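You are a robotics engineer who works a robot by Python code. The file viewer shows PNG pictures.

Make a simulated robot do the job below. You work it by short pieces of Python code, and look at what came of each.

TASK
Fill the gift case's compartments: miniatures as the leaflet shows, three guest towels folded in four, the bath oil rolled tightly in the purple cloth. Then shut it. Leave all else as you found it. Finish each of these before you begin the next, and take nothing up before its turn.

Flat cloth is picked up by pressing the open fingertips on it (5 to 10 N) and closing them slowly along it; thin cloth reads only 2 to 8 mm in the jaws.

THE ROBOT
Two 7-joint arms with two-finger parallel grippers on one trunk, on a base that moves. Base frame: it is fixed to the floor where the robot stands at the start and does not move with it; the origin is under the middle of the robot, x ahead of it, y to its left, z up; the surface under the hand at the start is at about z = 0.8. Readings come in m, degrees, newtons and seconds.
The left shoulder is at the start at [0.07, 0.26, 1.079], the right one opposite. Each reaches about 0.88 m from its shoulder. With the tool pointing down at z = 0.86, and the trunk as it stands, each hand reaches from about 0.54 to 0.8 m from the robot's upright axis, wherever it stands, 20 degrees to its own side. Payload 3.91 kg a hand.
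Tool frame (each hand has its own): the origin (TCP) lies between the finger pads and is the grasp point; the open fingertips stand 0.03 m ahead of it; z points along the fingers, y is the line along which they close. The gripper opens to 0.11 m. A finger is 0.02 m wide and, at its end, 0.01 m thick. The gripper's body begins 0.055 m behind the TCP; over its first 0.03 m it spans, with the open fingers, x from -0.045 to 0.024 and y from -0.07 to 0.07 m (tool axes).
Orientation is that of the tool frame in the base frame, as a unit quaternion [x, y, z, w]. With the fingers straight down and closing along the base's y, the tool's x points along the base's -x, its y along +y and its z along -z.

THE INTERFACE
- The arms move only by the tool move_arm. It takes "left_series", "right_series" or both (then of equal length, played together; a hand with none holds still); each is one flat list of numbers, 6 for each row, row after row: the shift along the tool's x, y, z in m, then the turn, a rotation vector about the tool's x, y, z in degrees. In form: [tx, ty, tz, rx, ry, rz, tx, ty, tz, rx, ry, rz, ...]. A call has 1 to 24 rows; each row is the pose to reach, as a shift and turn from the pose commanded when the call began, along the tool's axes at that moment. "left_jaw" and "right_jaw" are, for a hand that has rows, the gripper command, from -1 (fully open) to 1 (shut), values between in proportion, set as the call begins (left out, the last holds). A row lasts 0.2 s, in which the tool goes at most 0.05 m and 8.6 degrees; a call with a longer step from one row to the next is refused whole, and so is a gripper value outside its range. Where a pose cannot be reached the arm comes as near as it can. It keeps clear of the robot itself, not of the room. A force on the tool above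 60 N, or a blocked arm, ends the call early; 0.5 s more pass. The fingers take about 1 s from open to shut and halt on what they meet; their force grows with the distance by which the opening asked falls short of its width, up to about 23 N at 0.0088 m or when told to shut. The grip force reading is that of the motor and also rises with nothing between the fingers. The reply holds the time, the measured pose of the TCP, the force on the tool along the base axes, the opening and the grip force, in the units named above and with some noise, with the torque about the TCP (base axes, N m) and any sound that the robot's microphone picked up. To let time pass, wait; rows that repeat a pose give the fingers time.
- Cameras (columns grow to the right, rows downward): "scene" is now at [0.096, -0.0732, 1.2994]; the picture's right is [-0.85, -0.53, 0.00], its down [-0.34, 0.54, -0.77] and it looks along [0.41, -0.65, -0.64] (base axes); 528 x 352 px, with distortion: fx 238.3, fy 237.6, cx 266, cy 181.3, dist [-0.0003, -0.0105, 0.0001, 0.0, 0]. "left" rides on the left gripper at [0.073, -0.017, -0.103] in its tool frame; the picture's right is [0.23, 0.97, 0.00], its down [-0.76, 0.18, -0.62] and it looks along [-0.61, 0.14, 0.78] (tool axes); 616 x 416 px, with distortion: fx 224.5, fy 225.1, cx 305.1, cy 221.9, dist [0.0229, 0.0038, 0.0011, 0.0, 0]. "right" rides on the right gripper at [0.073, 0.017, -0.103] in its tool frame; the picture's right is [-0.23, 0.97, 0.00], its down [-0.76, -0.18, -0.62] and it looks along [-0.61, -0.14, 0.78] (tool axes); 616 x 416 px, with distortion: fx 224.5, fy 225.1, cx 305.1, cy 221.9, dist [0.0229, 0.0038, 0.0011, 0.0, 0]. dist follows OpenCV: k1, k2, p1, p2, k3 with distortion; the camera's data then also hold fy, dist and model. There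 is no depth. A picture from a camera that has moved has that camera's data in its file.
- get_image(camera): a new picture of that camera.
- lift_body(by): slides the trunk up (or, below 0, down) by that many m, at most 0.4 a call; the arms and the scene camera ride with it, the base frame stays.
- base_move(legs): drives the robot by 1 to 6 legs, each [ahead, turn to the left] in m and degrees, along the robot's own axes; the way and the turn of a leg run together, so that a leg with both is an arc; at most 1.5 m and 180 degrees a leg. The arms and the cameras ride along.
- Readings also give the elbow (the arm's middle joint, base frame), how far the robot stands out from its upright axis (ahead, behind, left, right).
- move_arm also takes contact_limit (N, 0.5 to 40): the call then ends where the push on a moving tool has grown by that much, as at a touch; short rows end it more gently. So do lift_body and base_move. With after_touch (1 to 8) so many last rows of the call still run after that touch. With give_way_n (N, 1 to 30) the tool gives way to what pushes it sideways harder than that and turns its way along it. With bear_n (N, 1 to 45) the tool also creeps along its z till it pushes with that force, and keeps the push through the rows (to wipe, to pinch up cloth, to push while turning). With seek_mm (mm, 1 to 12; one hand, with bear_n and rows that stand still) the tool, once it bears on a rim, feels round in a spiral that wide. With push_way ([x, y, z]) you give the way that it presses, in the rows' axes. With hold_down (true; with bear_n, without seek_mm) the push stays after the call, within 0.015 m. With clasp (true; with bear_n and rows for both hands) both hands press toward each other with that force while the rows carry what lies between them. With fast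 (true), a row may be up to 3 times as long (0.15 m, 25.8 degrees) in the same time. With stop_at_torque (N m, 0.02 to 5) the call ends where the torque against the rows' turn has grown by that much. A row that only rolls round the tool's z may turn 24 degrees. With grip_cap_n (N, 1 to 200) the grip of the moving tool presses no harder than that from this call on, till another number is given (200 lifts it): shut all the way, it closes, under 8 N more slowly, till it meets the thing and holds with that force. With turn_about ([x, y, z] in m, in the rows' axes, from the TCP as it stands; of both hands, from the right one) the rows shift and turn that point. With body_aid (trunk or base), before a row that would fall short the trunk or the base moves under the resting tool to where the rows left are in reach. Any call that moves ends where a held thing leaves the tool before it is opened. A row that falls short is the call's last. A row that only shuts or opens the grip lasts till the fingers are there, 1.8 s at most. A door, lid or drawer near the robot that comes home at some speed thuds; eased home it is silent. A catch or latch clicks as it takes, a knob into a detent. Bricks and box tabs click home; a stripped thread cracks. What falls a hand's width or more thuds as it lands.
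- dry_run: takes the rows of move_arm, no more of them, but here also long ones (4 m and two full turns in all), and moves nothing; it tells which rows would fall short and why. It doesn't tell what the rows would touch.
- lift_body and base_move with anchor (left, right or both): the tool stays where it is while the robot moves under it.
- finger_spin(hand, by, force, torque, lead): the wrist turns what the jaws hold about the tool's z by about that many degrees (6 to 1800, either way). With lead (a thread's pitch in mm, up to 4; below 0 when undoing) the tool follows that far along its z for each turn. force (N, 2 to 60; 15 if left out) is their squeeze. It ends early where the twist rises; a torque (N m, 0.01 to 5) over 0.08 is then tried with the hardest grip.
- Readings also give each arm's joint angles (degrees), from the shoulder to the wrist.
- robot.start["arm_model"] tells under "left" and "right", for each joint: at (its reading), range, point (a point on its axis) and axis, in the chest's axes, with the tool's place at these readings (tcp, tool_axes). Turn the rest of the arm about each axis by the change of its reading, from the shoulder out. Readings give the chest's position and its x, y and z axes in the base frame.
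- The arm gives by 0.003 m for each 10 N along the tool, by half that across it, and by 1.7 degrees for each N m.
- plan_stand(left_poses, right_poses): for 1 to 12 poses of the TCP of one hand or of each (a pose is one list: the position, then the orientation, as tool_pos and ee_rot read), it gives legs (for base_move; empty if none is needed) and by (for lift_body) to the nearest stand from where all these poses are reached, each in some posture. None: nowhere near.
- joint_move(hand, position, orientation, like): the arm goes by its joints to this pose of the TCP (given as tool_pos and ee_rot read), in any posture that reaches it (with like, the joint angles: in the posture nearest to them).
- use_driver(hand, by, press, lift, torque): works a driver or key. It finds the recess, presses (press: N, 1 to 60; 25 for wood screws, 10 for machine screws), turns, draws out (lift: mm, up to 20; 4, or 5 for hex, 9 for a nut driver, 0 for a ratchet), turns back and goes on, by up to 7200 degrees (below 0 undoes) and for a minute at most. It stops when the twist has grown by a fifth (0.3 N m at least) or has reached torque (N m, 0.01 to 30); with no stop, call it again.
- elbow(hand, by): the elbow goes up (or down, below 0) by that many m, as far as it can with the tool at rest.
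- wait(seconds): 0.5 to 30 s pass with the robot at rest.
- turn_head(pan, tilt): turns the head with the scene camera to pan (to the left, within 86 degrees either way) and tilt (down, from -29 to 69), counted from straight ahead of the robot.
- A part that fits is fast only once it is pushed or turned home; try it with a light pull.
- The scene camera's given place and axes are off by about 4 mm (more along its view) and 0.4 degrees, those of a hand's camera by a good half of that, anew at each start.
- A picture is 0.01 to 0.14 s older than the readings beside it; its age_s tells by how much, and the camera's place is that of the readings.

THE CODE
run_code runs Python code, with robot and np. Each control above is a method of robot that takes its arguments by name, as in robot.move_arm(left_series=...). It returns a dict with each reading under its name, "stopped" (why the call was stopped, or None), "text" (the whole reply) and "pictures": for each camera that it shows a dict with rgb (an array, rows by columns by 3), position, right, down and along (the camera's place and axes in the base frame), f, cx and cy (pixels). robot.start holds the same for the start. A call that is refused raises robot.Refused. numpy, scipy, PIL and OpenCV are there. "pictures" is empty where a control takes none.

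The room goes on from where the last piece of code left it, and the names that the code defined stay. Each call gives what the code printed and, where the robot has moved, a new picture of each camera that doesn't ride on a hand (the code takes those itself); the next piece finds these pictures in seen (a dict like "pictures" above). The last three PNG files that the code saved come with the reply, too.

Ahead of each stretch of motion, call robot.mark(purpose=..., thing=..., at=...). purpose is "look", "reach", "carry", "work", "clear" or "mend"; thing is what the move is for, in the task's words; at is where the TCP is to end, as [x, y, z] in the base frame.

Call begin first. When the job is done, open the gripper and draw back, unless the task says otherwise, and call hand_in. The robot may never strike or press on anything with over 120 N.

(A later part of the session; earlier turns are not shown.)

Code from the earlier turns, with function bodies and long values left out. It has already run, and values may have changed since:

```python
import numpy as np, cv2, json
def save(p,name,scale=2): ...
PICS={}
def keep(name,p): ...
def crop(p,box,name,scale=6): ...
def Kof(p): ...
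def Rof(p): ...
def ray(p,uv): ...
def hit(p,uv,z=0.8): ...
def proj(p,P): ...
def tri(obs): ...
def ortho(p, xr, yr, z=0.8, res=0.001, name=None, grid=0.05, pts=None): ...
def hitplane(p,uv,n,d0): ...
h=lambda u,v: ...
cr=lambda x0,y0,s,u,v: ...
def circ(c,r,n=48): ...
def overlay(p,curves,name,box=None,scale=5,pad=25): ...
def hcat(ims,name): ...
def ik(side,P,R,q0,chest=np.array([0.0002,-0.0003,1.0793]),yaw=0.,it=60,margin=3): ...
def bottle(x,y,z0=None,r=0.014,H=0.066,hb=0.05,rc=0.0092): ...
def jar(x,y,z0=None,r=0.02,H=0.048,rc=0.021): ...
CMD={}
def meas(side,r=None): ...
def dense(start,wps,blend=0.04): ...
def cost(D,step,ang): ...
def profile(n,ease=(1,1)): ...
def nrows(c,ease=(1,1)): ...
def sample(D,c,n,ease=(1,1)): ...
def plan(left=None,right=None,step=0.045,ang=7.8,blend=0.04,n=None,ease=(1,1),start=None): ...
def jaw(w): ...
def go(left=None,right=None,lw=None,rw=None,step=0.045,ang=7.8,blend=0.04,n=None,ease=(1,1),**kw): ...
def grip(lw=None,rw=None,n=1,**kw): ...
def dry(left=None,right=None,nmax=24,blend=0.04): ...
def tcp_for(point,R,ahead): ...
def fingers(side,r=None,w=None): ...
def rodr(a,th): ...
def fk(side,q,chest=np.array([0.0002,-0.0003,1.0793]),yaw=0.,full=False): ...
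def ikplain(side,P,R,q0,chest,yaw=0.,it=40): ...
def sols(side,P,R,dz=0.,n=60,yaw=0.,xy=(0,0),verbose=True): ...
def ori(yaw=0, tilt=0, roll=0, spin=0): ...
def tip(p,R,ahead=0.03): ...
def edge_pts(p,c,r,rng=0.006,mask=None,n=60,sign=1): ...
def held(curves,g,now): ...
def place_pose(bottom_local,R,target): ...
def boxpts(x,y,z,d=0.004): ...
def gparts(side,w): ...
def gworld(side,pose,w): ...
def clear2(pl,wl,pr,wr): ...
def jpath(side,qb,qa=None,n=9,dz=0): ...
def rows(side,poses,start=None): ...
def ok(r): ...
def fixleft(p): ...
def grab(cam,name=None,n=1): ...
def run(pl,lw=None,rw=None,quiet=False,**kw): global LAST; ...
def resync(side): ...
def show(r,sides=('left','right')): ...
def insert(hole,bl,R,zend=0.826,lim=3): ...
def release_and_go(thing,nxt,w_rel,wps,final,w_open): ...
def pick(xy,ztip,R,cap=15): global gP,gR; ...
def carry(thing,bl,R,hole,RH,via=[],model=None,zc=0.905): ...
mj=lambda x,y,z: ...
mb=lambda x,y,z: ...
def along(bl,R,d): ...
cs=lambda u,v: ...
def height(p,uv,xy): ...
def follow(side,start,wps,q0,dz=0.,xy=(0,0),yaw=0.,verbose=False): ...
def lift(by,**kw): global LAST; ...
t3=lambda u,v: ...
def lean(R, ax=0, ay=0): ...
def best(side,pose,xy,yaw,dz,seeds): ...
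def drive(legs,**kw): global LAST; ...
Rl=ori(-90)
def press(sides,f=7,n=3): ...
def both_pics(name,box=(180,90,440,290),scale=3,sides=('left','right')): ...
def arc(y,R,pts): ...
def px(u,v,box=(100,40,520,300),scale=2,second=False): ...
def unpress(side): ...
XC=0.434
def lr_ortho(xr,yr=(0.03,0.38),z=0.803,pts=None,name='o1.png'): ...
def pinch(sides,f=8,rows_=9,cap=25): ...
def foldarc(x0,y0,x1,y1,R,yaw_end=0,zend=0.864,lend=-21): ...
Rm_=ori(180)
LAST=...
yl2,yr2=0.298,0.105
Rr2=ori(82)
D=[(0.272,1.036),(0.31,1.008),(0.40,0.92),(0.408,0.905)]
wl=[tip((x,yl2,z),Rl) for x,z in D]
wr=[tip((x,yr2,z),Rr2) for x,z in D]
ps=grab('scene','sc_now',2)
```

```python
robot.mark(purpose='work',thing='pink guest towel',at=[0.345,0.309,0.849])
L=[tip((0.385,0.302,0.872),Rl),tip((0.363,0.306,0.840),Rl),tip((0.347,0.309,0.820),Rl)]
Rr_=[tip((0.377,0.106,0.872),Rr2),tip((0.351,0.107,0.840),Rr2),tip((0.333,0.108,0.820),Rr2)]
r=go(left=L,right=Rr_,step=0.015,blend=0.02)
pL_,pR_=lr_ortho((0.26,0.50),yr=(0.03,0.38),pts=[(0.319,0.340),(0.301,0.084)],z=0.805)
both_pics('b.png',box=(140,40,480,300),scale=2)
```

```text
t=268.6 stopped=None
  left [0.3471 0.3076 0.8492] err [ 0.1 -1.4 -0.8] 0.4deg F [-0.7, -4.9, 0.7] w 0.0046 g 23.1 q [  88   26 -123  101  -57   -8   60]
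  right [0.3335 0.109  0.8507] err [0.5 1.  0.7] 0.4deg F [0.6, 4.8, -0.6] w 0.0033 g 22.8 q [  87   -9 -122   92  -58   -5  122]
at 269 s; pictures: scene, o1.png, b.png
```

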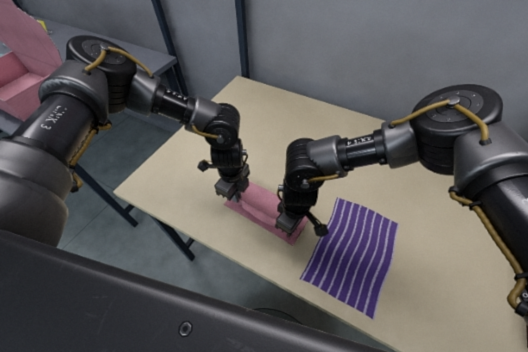

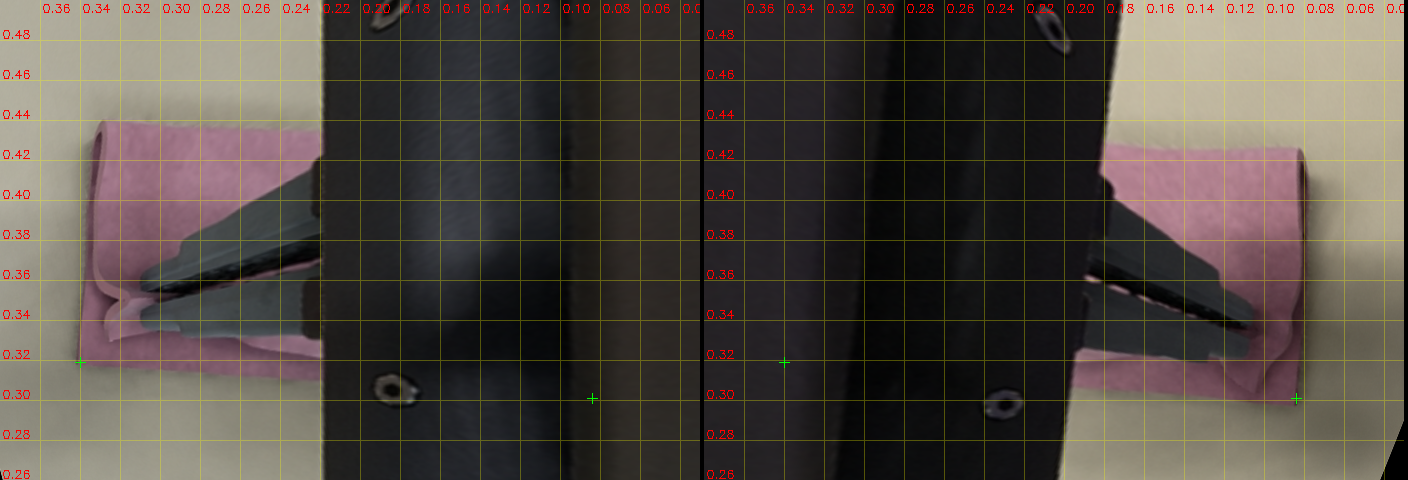

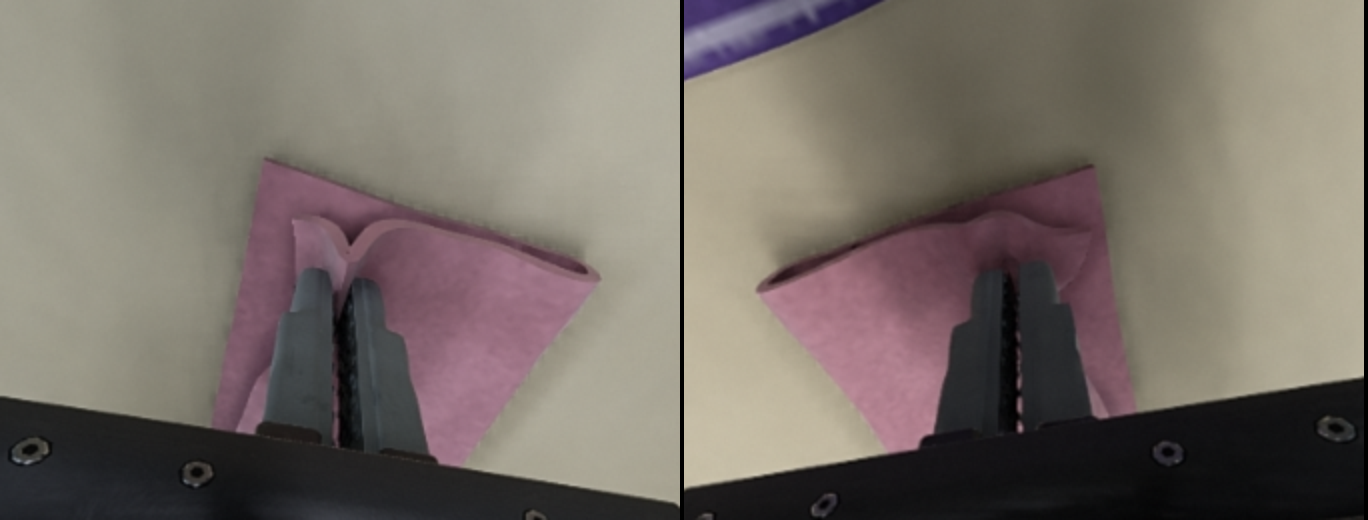

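```python
Rp=ori(176)
cen=np.array([0.372,0.222])
wr=[tip((0.334,0.109,0.86),Rr2),tip((0.36,0.16,0.90),ori(125)),tip((cen[0],cen[1],0.885),Rp)]
wl=[tip((0.347,0.308,0.87),Rl),tip((0.40,0.42,0.95),ori(-100)),tip((0.42,0.48,0.98),ori(-110))]
r=dry(left=wl,right=wr+[tip((cen[0],cen[1],0.808),Rp)])
print(follow('right',CMD['right'],wr+[tip((cen[0],cen[1],0.808),Rp)],LAST['right_joint angles'],dz=0.197,xy=(-0.0686,-0.0074),yaw=13.2))
```

```text
rows 15 | every row is in reach
(np.float64(0.0182), 1, array([  72,  -22, -100,   44,  -76,  -10,   -5]))
at 269 s; pictures: scene
```

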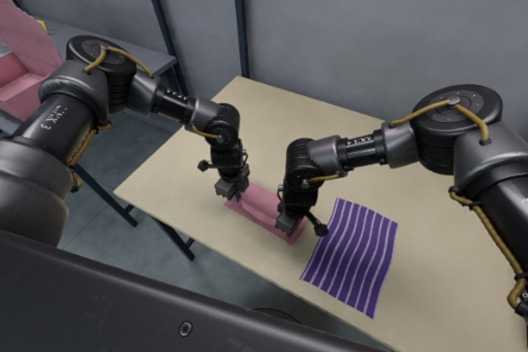

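```python
robot.mark(purpose='clear',thing='pink guest towel',at=[0.347,0.308,0.89])
grip(lw=0.034,rw=0.034,n=2,quiet=True)
robot.mark(purpose='reach',thing='pink guest towel',at=[cen[0],cen[1],0.915])
r=go(left=wl,right=wr,step=0.04,blend=0.03)
pR=grab('right','pk_mid',2); ps=grab('scene',None,2)
a=ortho(pR,(0.26,0.50),(0.03,0.38),z=0.807,res=0.0005,name='o1.png',grid=0.02,pts=[cen])
b=ortho(ps,(0.26,0.50),(0.03,0.38),z=0.807,res=0.0005,name='o2.png',grid=0.02,pts=[cen])
hcat([a,b],'o1.png'); save(pR,'r.png')
```

```text
t=274.0 stopped=None
  left [0.42   0.4801 1.0095] err [ 0.   0.1 -0.5] 0.3deg F [-0.5, -0.4, 0.1] w 0.0337 g 0.0 q [ 107   36 -125   82  -67   17   12]
  right [0.3728 0.2214 0.915 ] err [ 0.8 -0.6  0. ] 0.3deg F [0.1, 0.0, -0.4] w 0.0343 g 0.1 q [  91  -23 -117   63  -65   13   16]
at 274 s; pictures: scene, o2.png, o1.png, r.png
```

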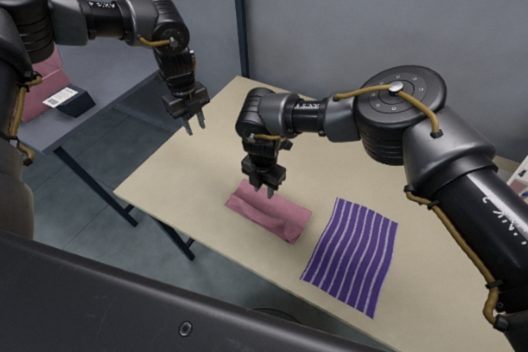

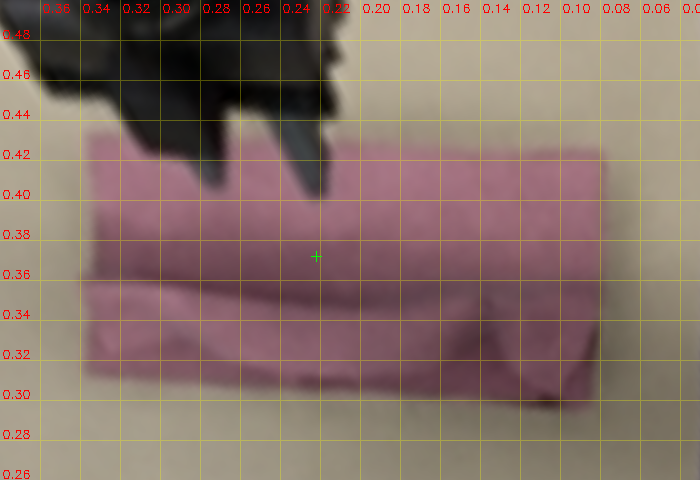

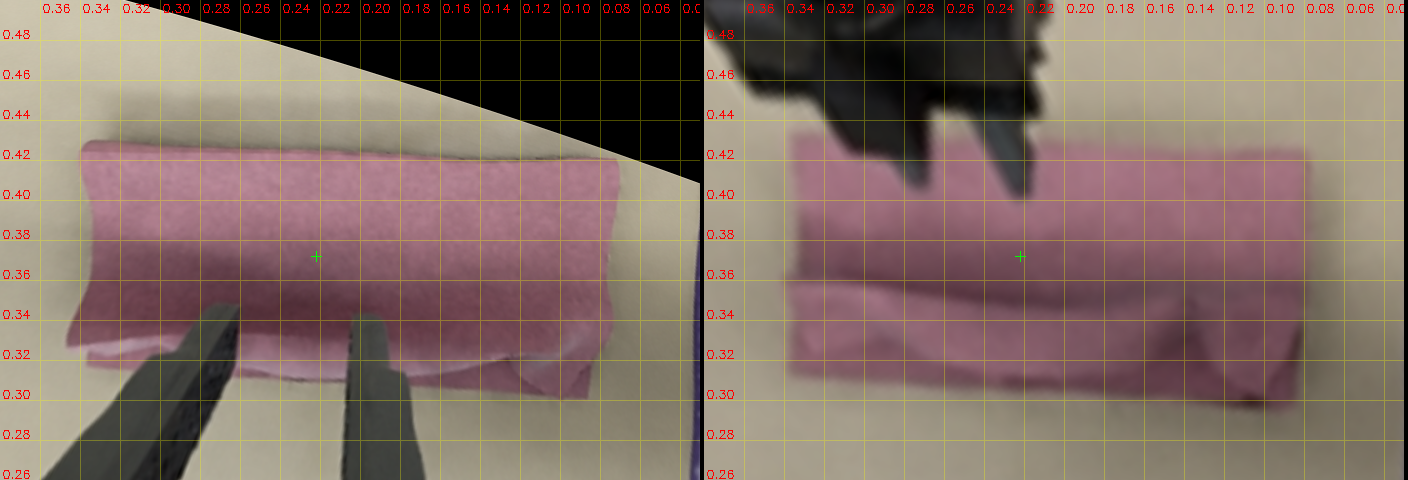

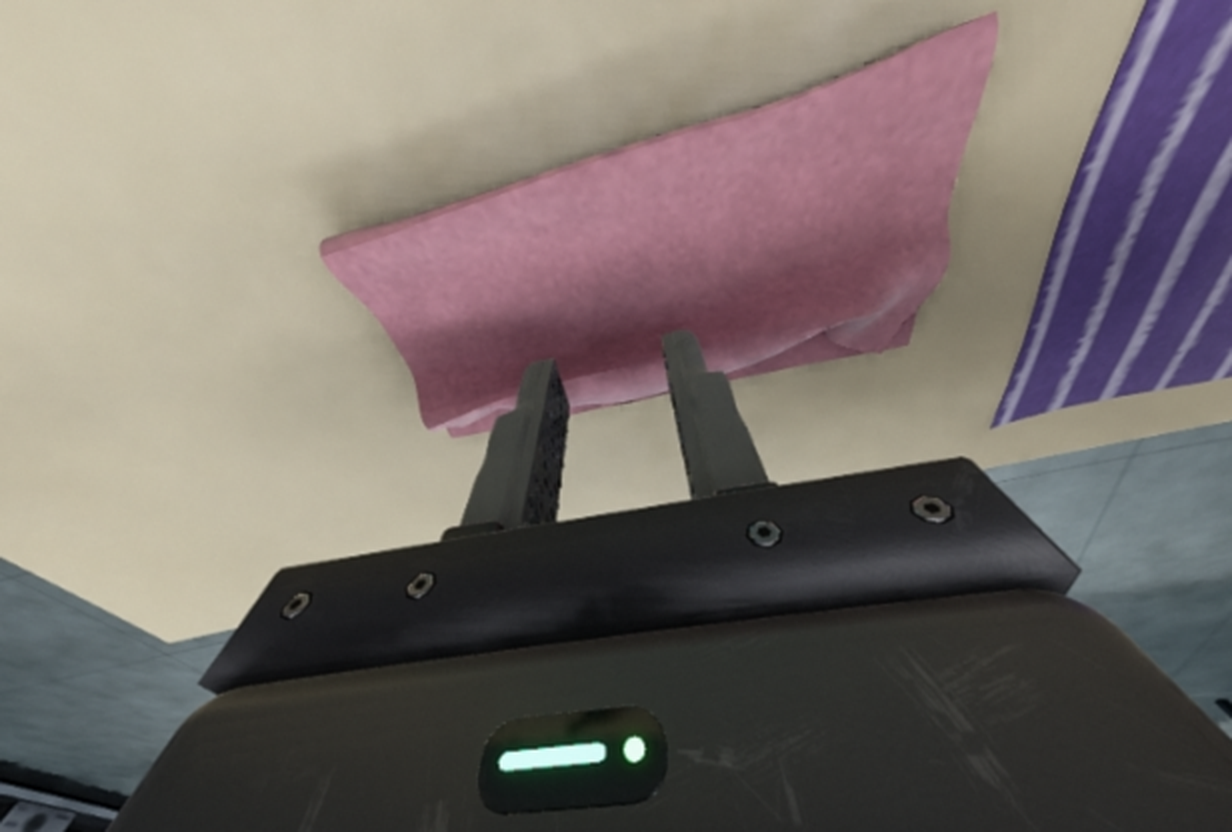

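```python
pL=grab('left','pk_side',2); save(pL,'l.png')
uv=proj(pL,np.array([[0.37,0.25,0.81]]))[0]; print(uv)
crop(pL,(int(uv[0]-80),int(uv[1]-60),int(uv[0]+80),int(uv[1]+60)),'c.png',6)
uv=proj(ps,np.array([[0.37,0.21,0.81]]))[0]
crop(ps,(int(uv[0]-60),int(uv[1]-45),int(uv[0]+60),int(uv[1]+45)),'c2.png',8)
```

```text
[294.3279 251.2558]
at 274 s; pictures: l.png, c.png, c2.png
```

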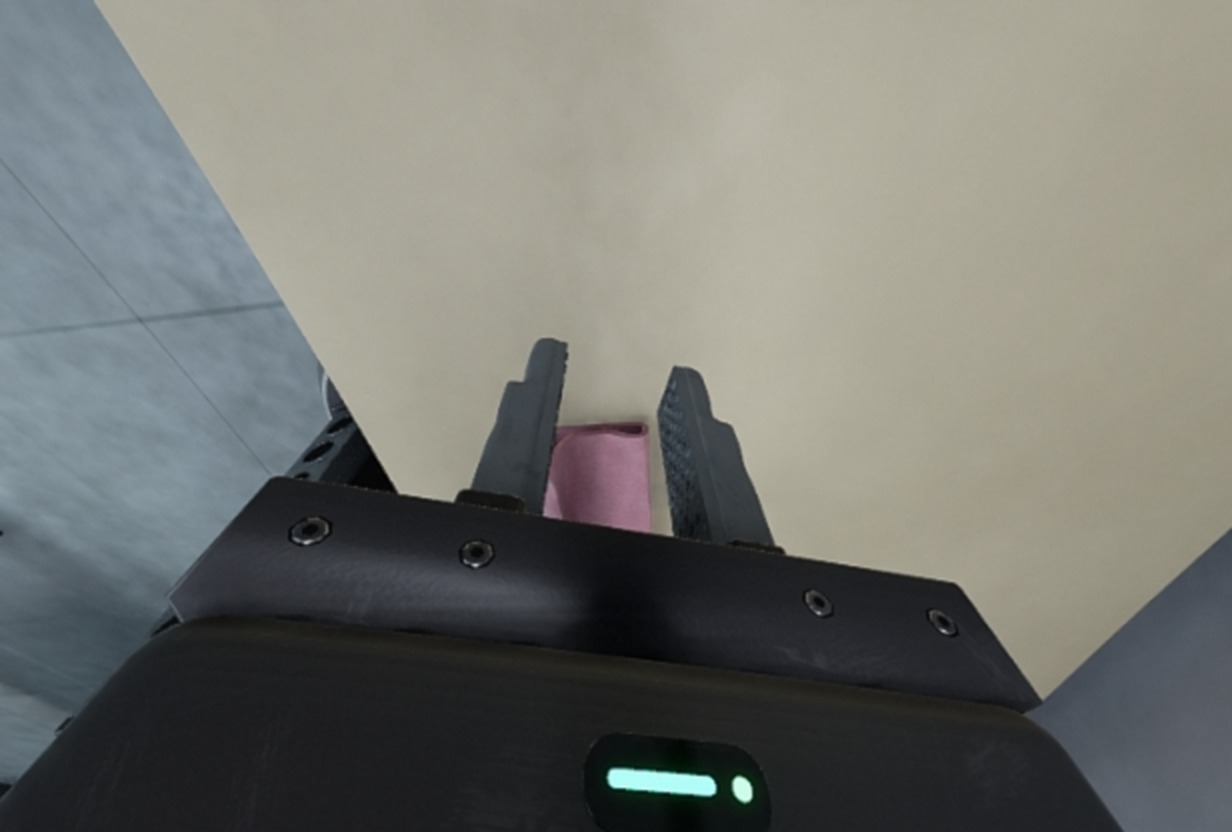

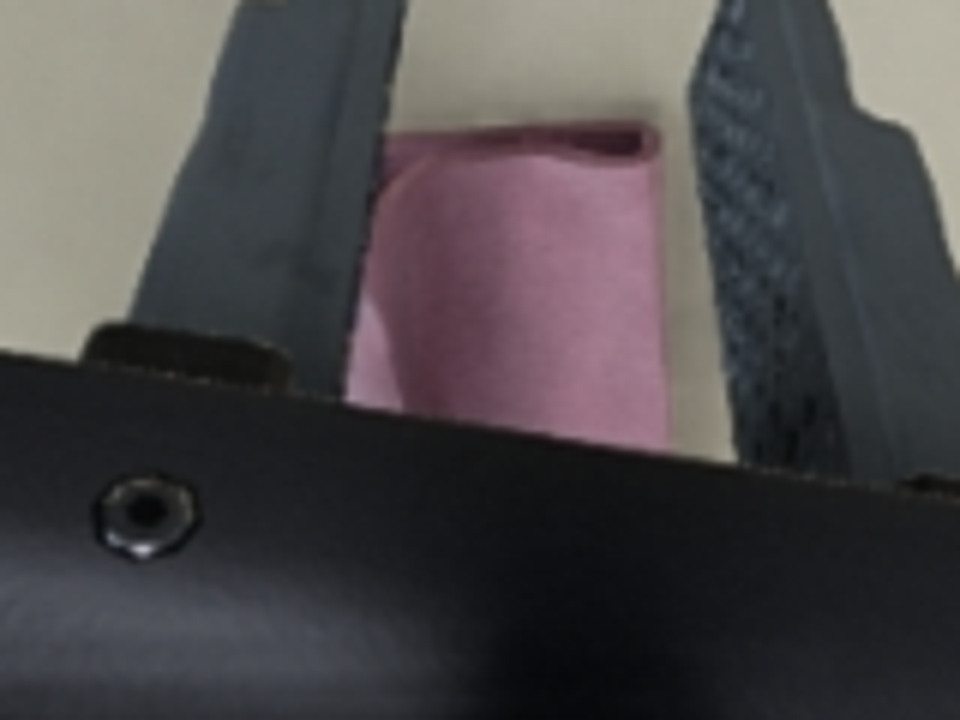

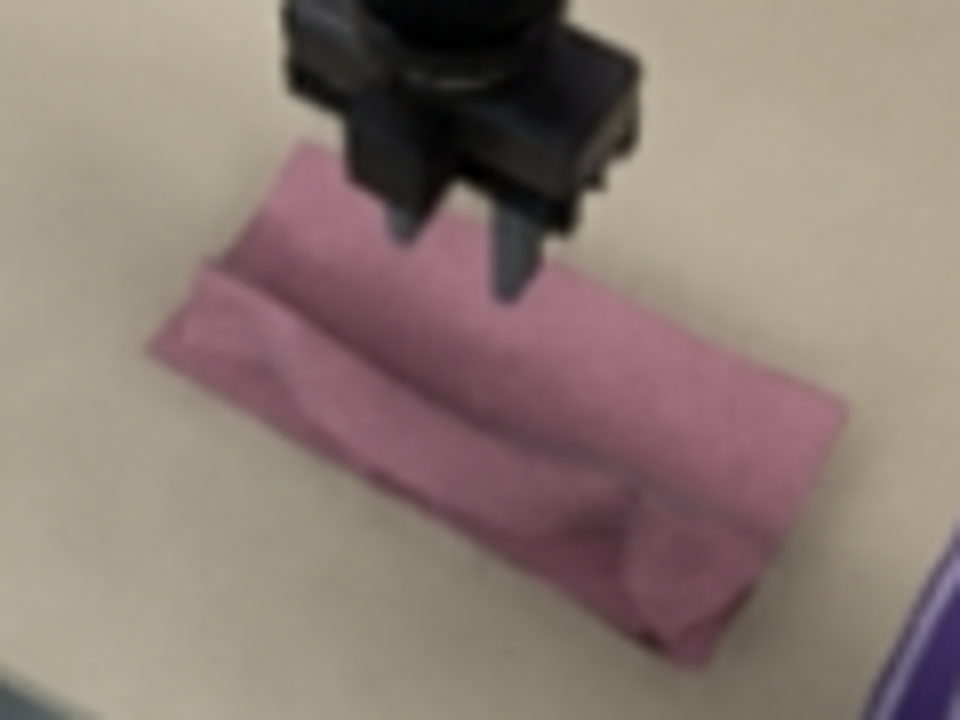

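```python
robot.mark(purpose='reach',thing='pink guest towel',at=[cen[0],cen[1],0.838])
cen=np.array([0.372,0.220])
r=go(right=[tip((cen[0],cen[1],0.811),Rp)],rw=0.044,step=0.025)
robot.mark(purpose='work',thing='pink guest towel',at=[cen[0],cen[1],0.835])
r=pinch(('right',),f=9,cap=25)
pR=grab('right',None,2); crop(pR,(140,40,500,300),'c.png',3)
```

```text
t=275.5 stopped=None
  right [0.3726 0.2199 0.8412] err [ 0.6 -0.1  0.2] 0.3deg F [0.1, 0.0, -0.3] w 0.0446 g 0.1 q [  76  -24 -110   48  -71   -1    2]
t=276.4 stopped=None
  right [0.3727 0.2195 0.8365] err [0. 0. 0.] 0.3deg F [0.2, -0.5, 7.6] w 0.0446 g 0.0 q [  75  -24 -110   47  -70    0    1]
t=283.1 stopped=None
  right [0.3726 0.22   0.8364] err [0. 0. 0.] 0.5deg F [0.1, -1.1, 8.5] w 0.0069 g 6.9 q [  75  -24 -110   47  -70   -1    1]
at 283 s; pictures: scene, c.png
```

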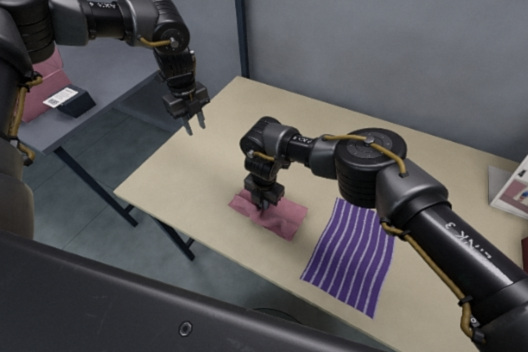

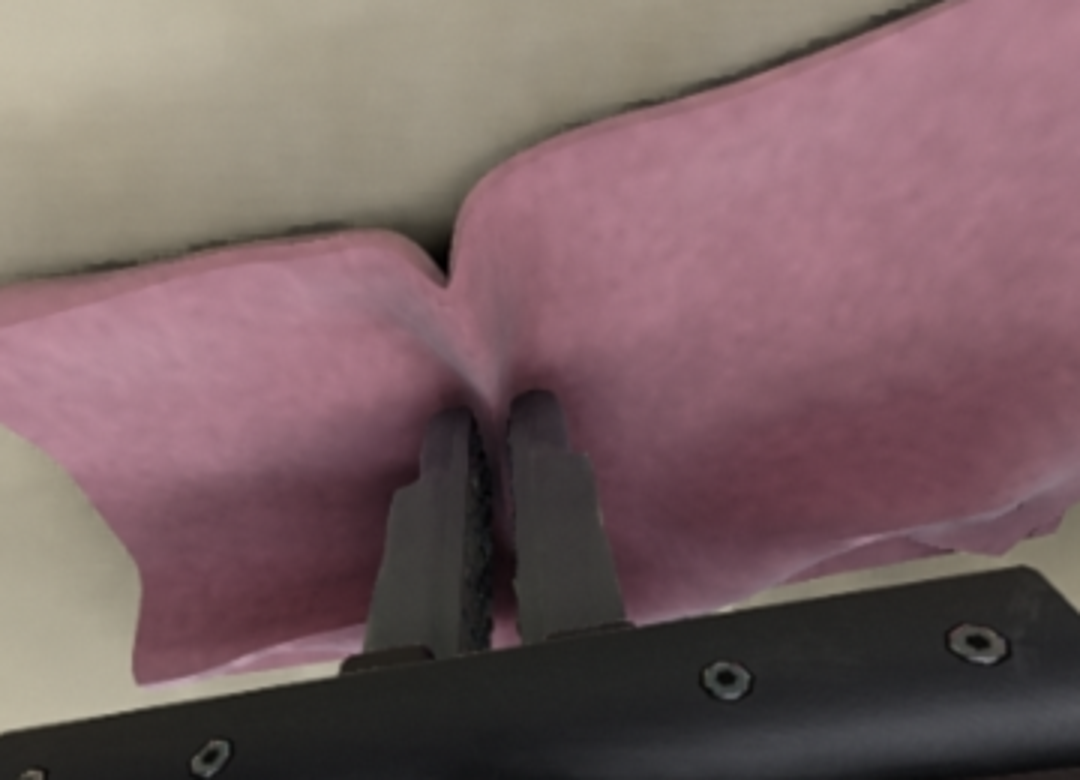

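```python
robot.mark(purpose='carry',thing='pink guest towel',at=[0.38,0.12,0.995])
r=go(right=[tip((0.372,0.22,0.90),Rp),tip((0.374,0.20,0.955),Rm_),tip((0.376,0.14,0.968),Rm_)],step=0.025,blend=0.03)
ps=grab('scene',None,2); pR=grab('right',None,2); pL=grab('left',None,2)
uv=proj(ps,np.array([[0.376,0.14,0.90]]))[0]
crop(ps,(int(uv[0]-70),int(uv[1]-55),int(uv[0]+70),int(uv[1]+55)),'c2.png',7)
crop(pR,(140,40,500,300),'c.png',3)
```

```text
t=285.5 stopped=None
  right [0.376  0.139  0.9972] err [ 0.  -1.  -0.8] 0.4deg F [0.0, -0.1, -0.6] w 0.0063 g 5.6 q [ 100   -7 -108   90  -71   10   21]
at 287 s; pictures: scene, c2.png, c.png
```

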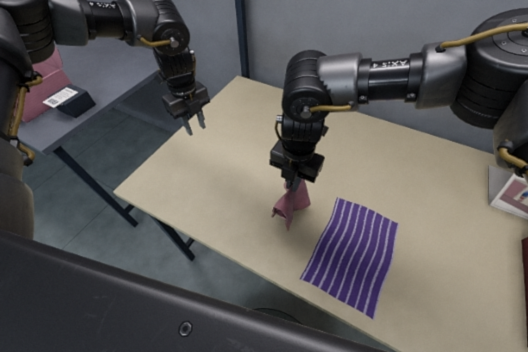

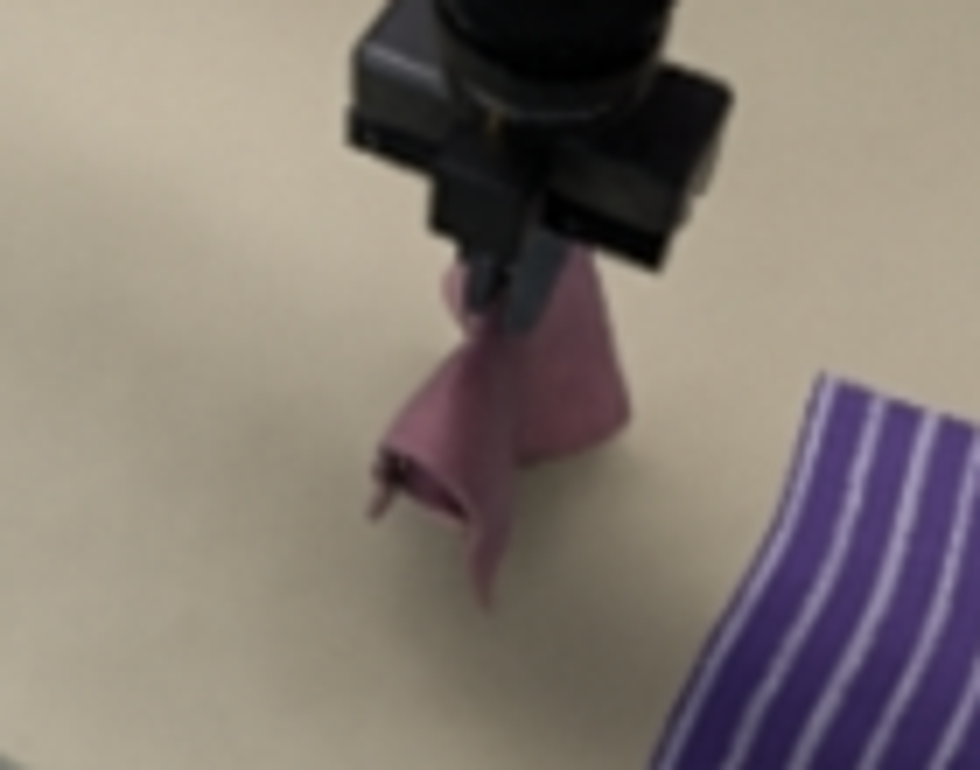

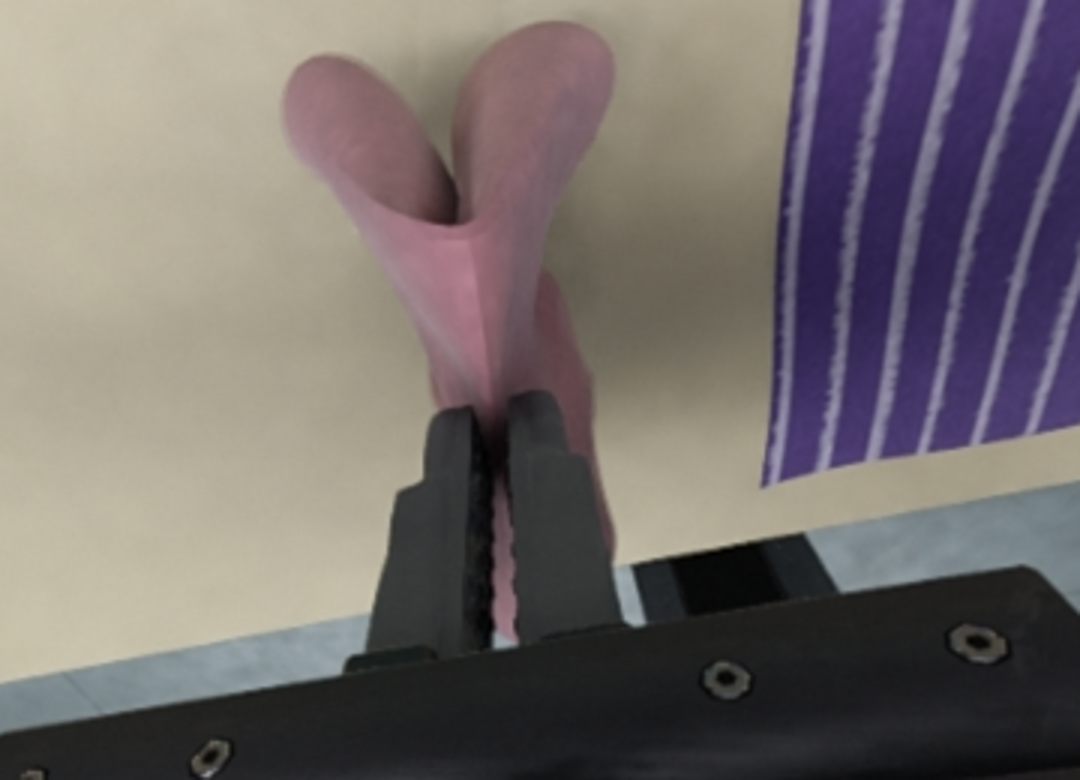

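```python
save(pL,'l.png')
print(list(PICS.keys()))
```

```text
['s0', 'l0', 'r0', 's1', 's2', 'r1', 's3', 'r2', 'r3', 'r4', 'r5', 'l1', 'l2', 'r6', 'l3', 'r7', 'r8', 'l4', 's4', 'r9', 'r10', 'r11', 's5', 'r12', 'r13', 'r14', 'r15', 's6', 's7', 'r16', 's8', 'r17', 'l17', 'r18', 'r19', 'r20', 'r21', 'pk1', 'pk0', 'pk2', 'pk3', 'pk4', 'sc_now', 'pk_mid', 'pk_side']
at 287 s; pictures: l.png
```

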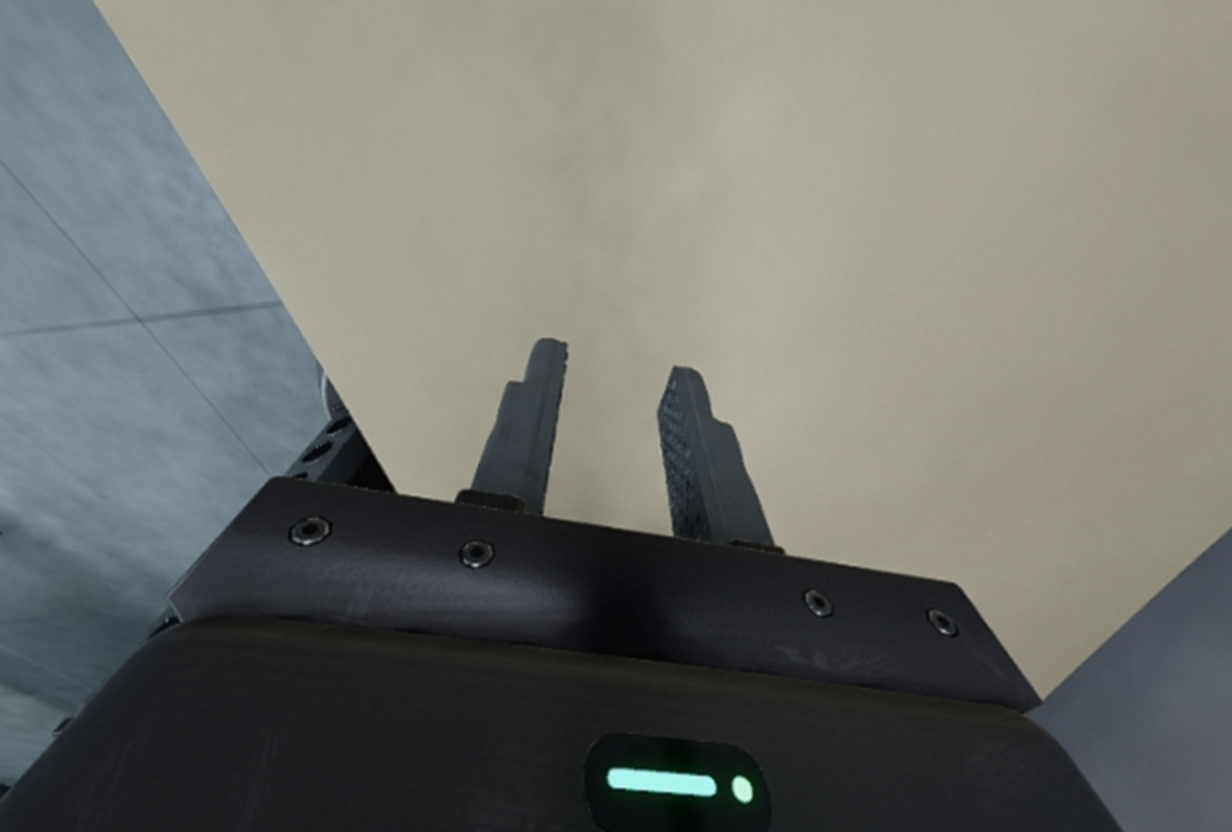

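```python
robot.mark(purpose='carry',thing='pink guest towel',at=[XC,-0.46,0.985])
w=[tip((0.385,-0.10,0.968),Rm_),tip((XC,-0.38,0.965),Rm_),tip((XC,-0.46,0.958),Rm_)]
r=dry(right=w+[tip((XC,-0.53,0.93),Rm_),tip((XC,-0.59,0.90),Rm_),tip((XC,-0.657,0.865),Rm_)])
if ok(r):
    r=go(right=w,step=0.04,blend=0.06)
    LAST=robot.turn_head(pan=-35,tilt=52)
    ps=grab('scene','s_pk_case',2); pR=grab('right','r_pk_case',2)
    uv=proj(ps,np.array([[XC,-0.55,0.88]]))[0]
    crop(ps,(int(uv[0]-90),int(uv[1]-65),int(uv[0]+90),int(uv[1]+65)),'c2.png',6)
    save(pR,'r.png')
```

```text
rows 20 | every row is in reach
t=291.0 stopped=None
  right [ 0.4327 -0.4616  0.9868] err [-1.3 -1.6 -1.2] 0.4deg F [0.0, 0.1, -0.7] w 0.0063 g 4.9 q [ 114   79 -124  107  -78    1  -50]
at 293 s; pictures: scene, c2.png, r.png
```

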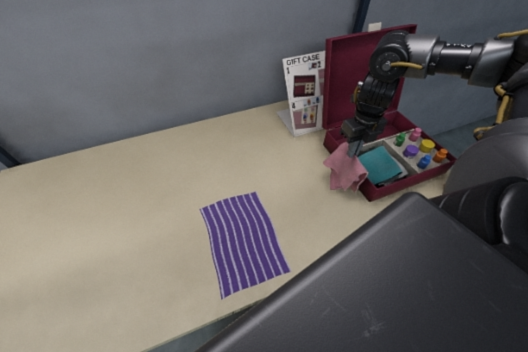

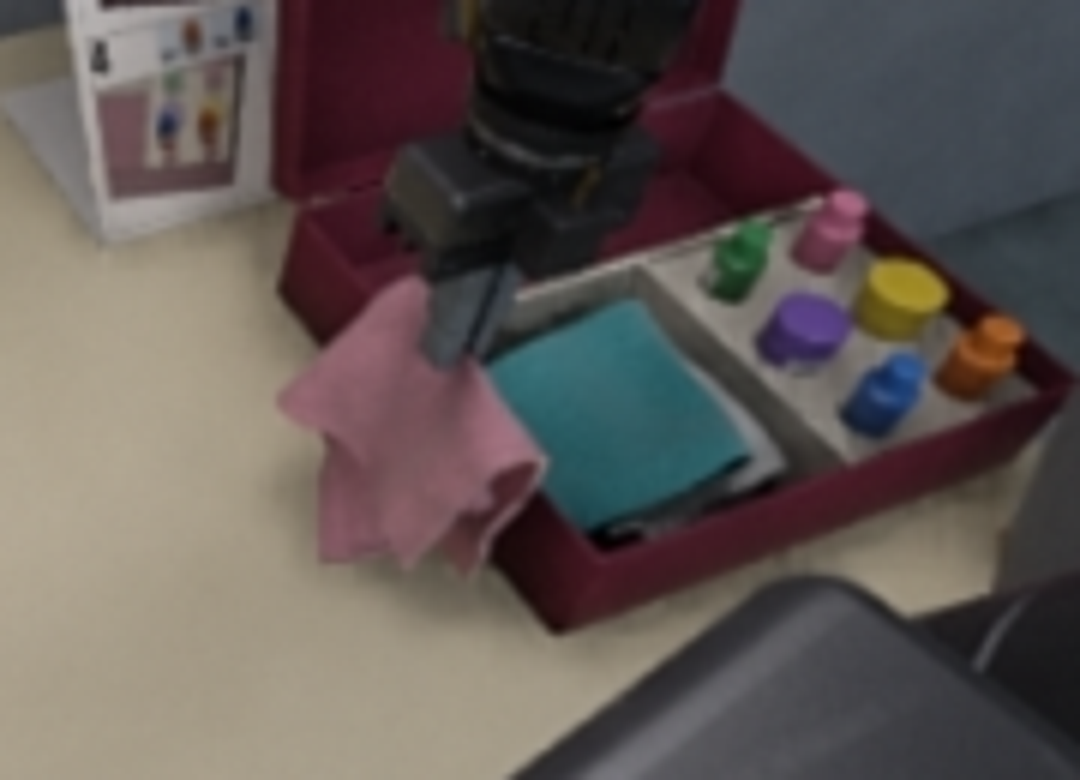

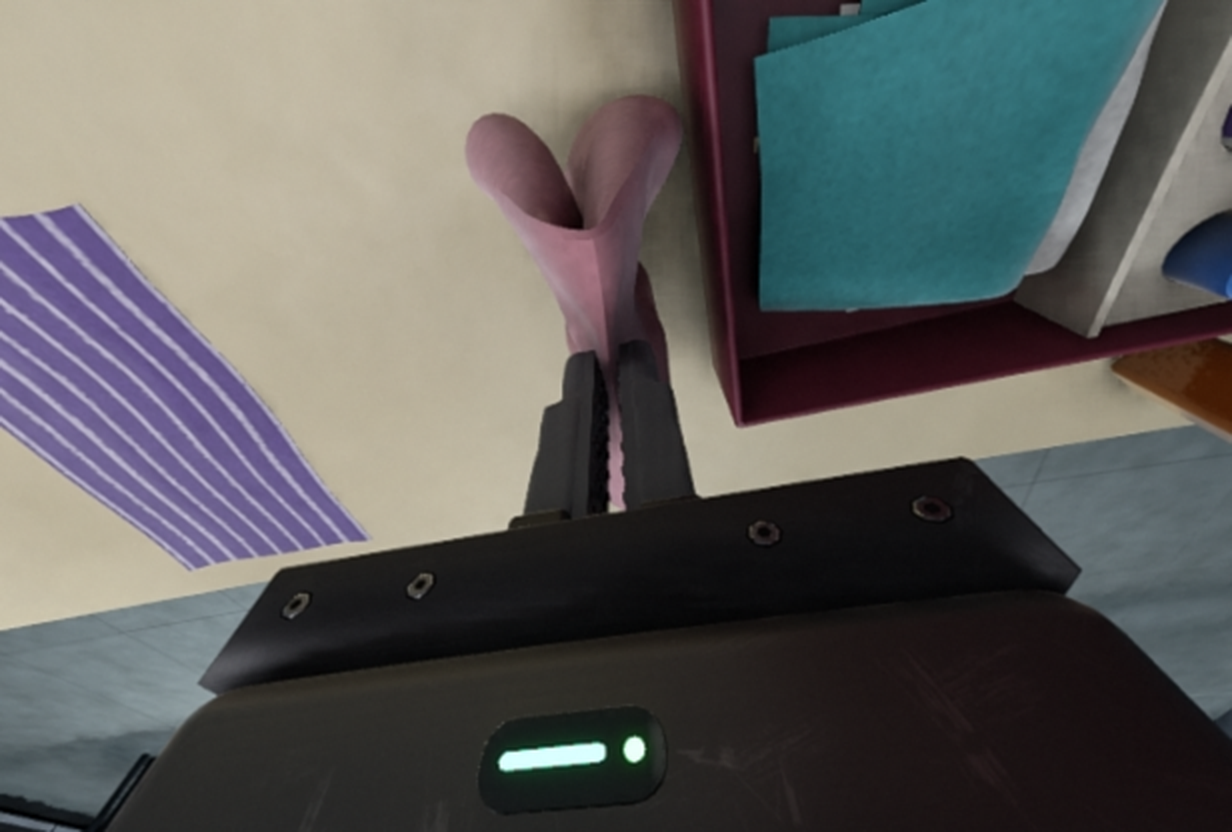

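```python
robot.mark(purpose='carry',thing='pink guest towel',at=[XC,-0.60,0.925])
r=go(right=[tip((XC,-0.53,0.925),Rm_),tip((XC,-0.60,0.893),Rm_)],step=0.02,blend=0.03)
ps=grab('scene',None,2); pR=grab('right',None,2)
uv=proj(ps,np.array([[XC,-0.58,0.87]]))[0]
crop(ps,(int(uv[0]-70),int(uv[1]-50),int(uv[0]+70),int(uv[1]+50)),'c2.png',7)
save(pR,'r.png')
```

```text
t=295.4 stopped=None
  right [ 0.4322 -0.601   0.9216] err [-1.8 -1.  -1.4] 0.3deg F [0.1, 0.1, -0.5] w 0.0059 g 4.7 q [ 104   84 -127   80  -67    6  -80]
at 297 s; pictures: scene, c2.png, r.png
```

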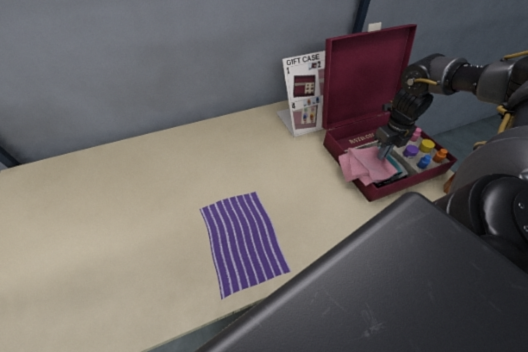

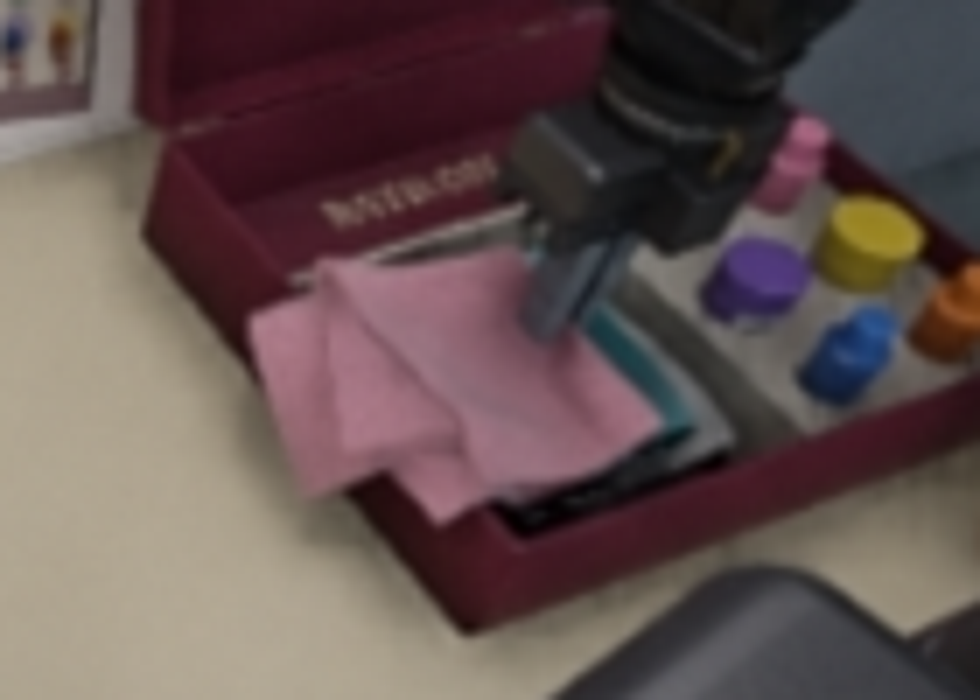

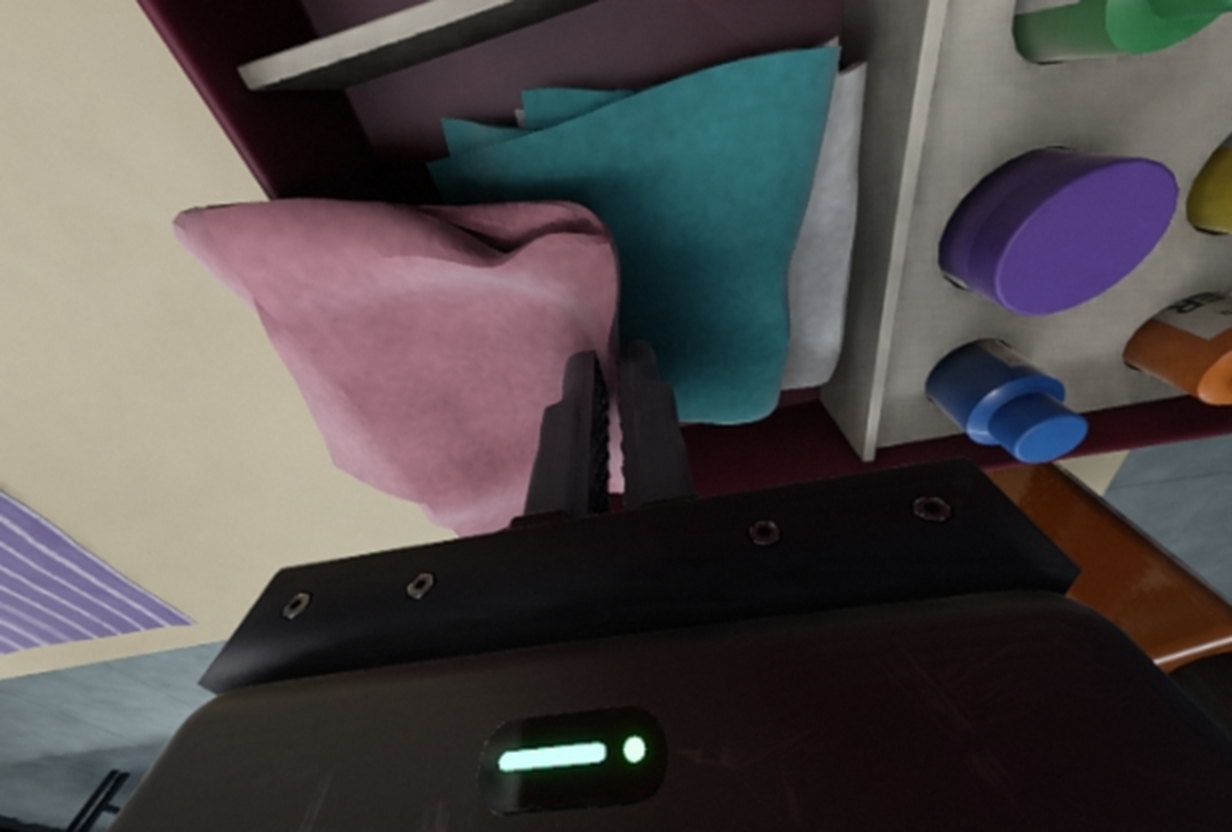

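```python
ps=grab('scene',None,4); pR=grab('right',None,2)
a=ortho(pR,(0.32,0.56),(-0.72,-0.42),z=0.875,res=0.0004,name='o1.png',grid=0.02)
b=ortho(ps,(0.32,0.56),(-0.72,-0.42),z=0.875,res=0.0004,name='o2.png',grid=0.02)
hcat([a,b],'o1.png')
crop(ps,(int(uv[0]-45),int(uv[1]-30),int(uv[0]+45),int(uv[1]+30)),'c2.png',12)
```

```text
at 297 s; pictures: o2.png, o1.png, c2.png
```

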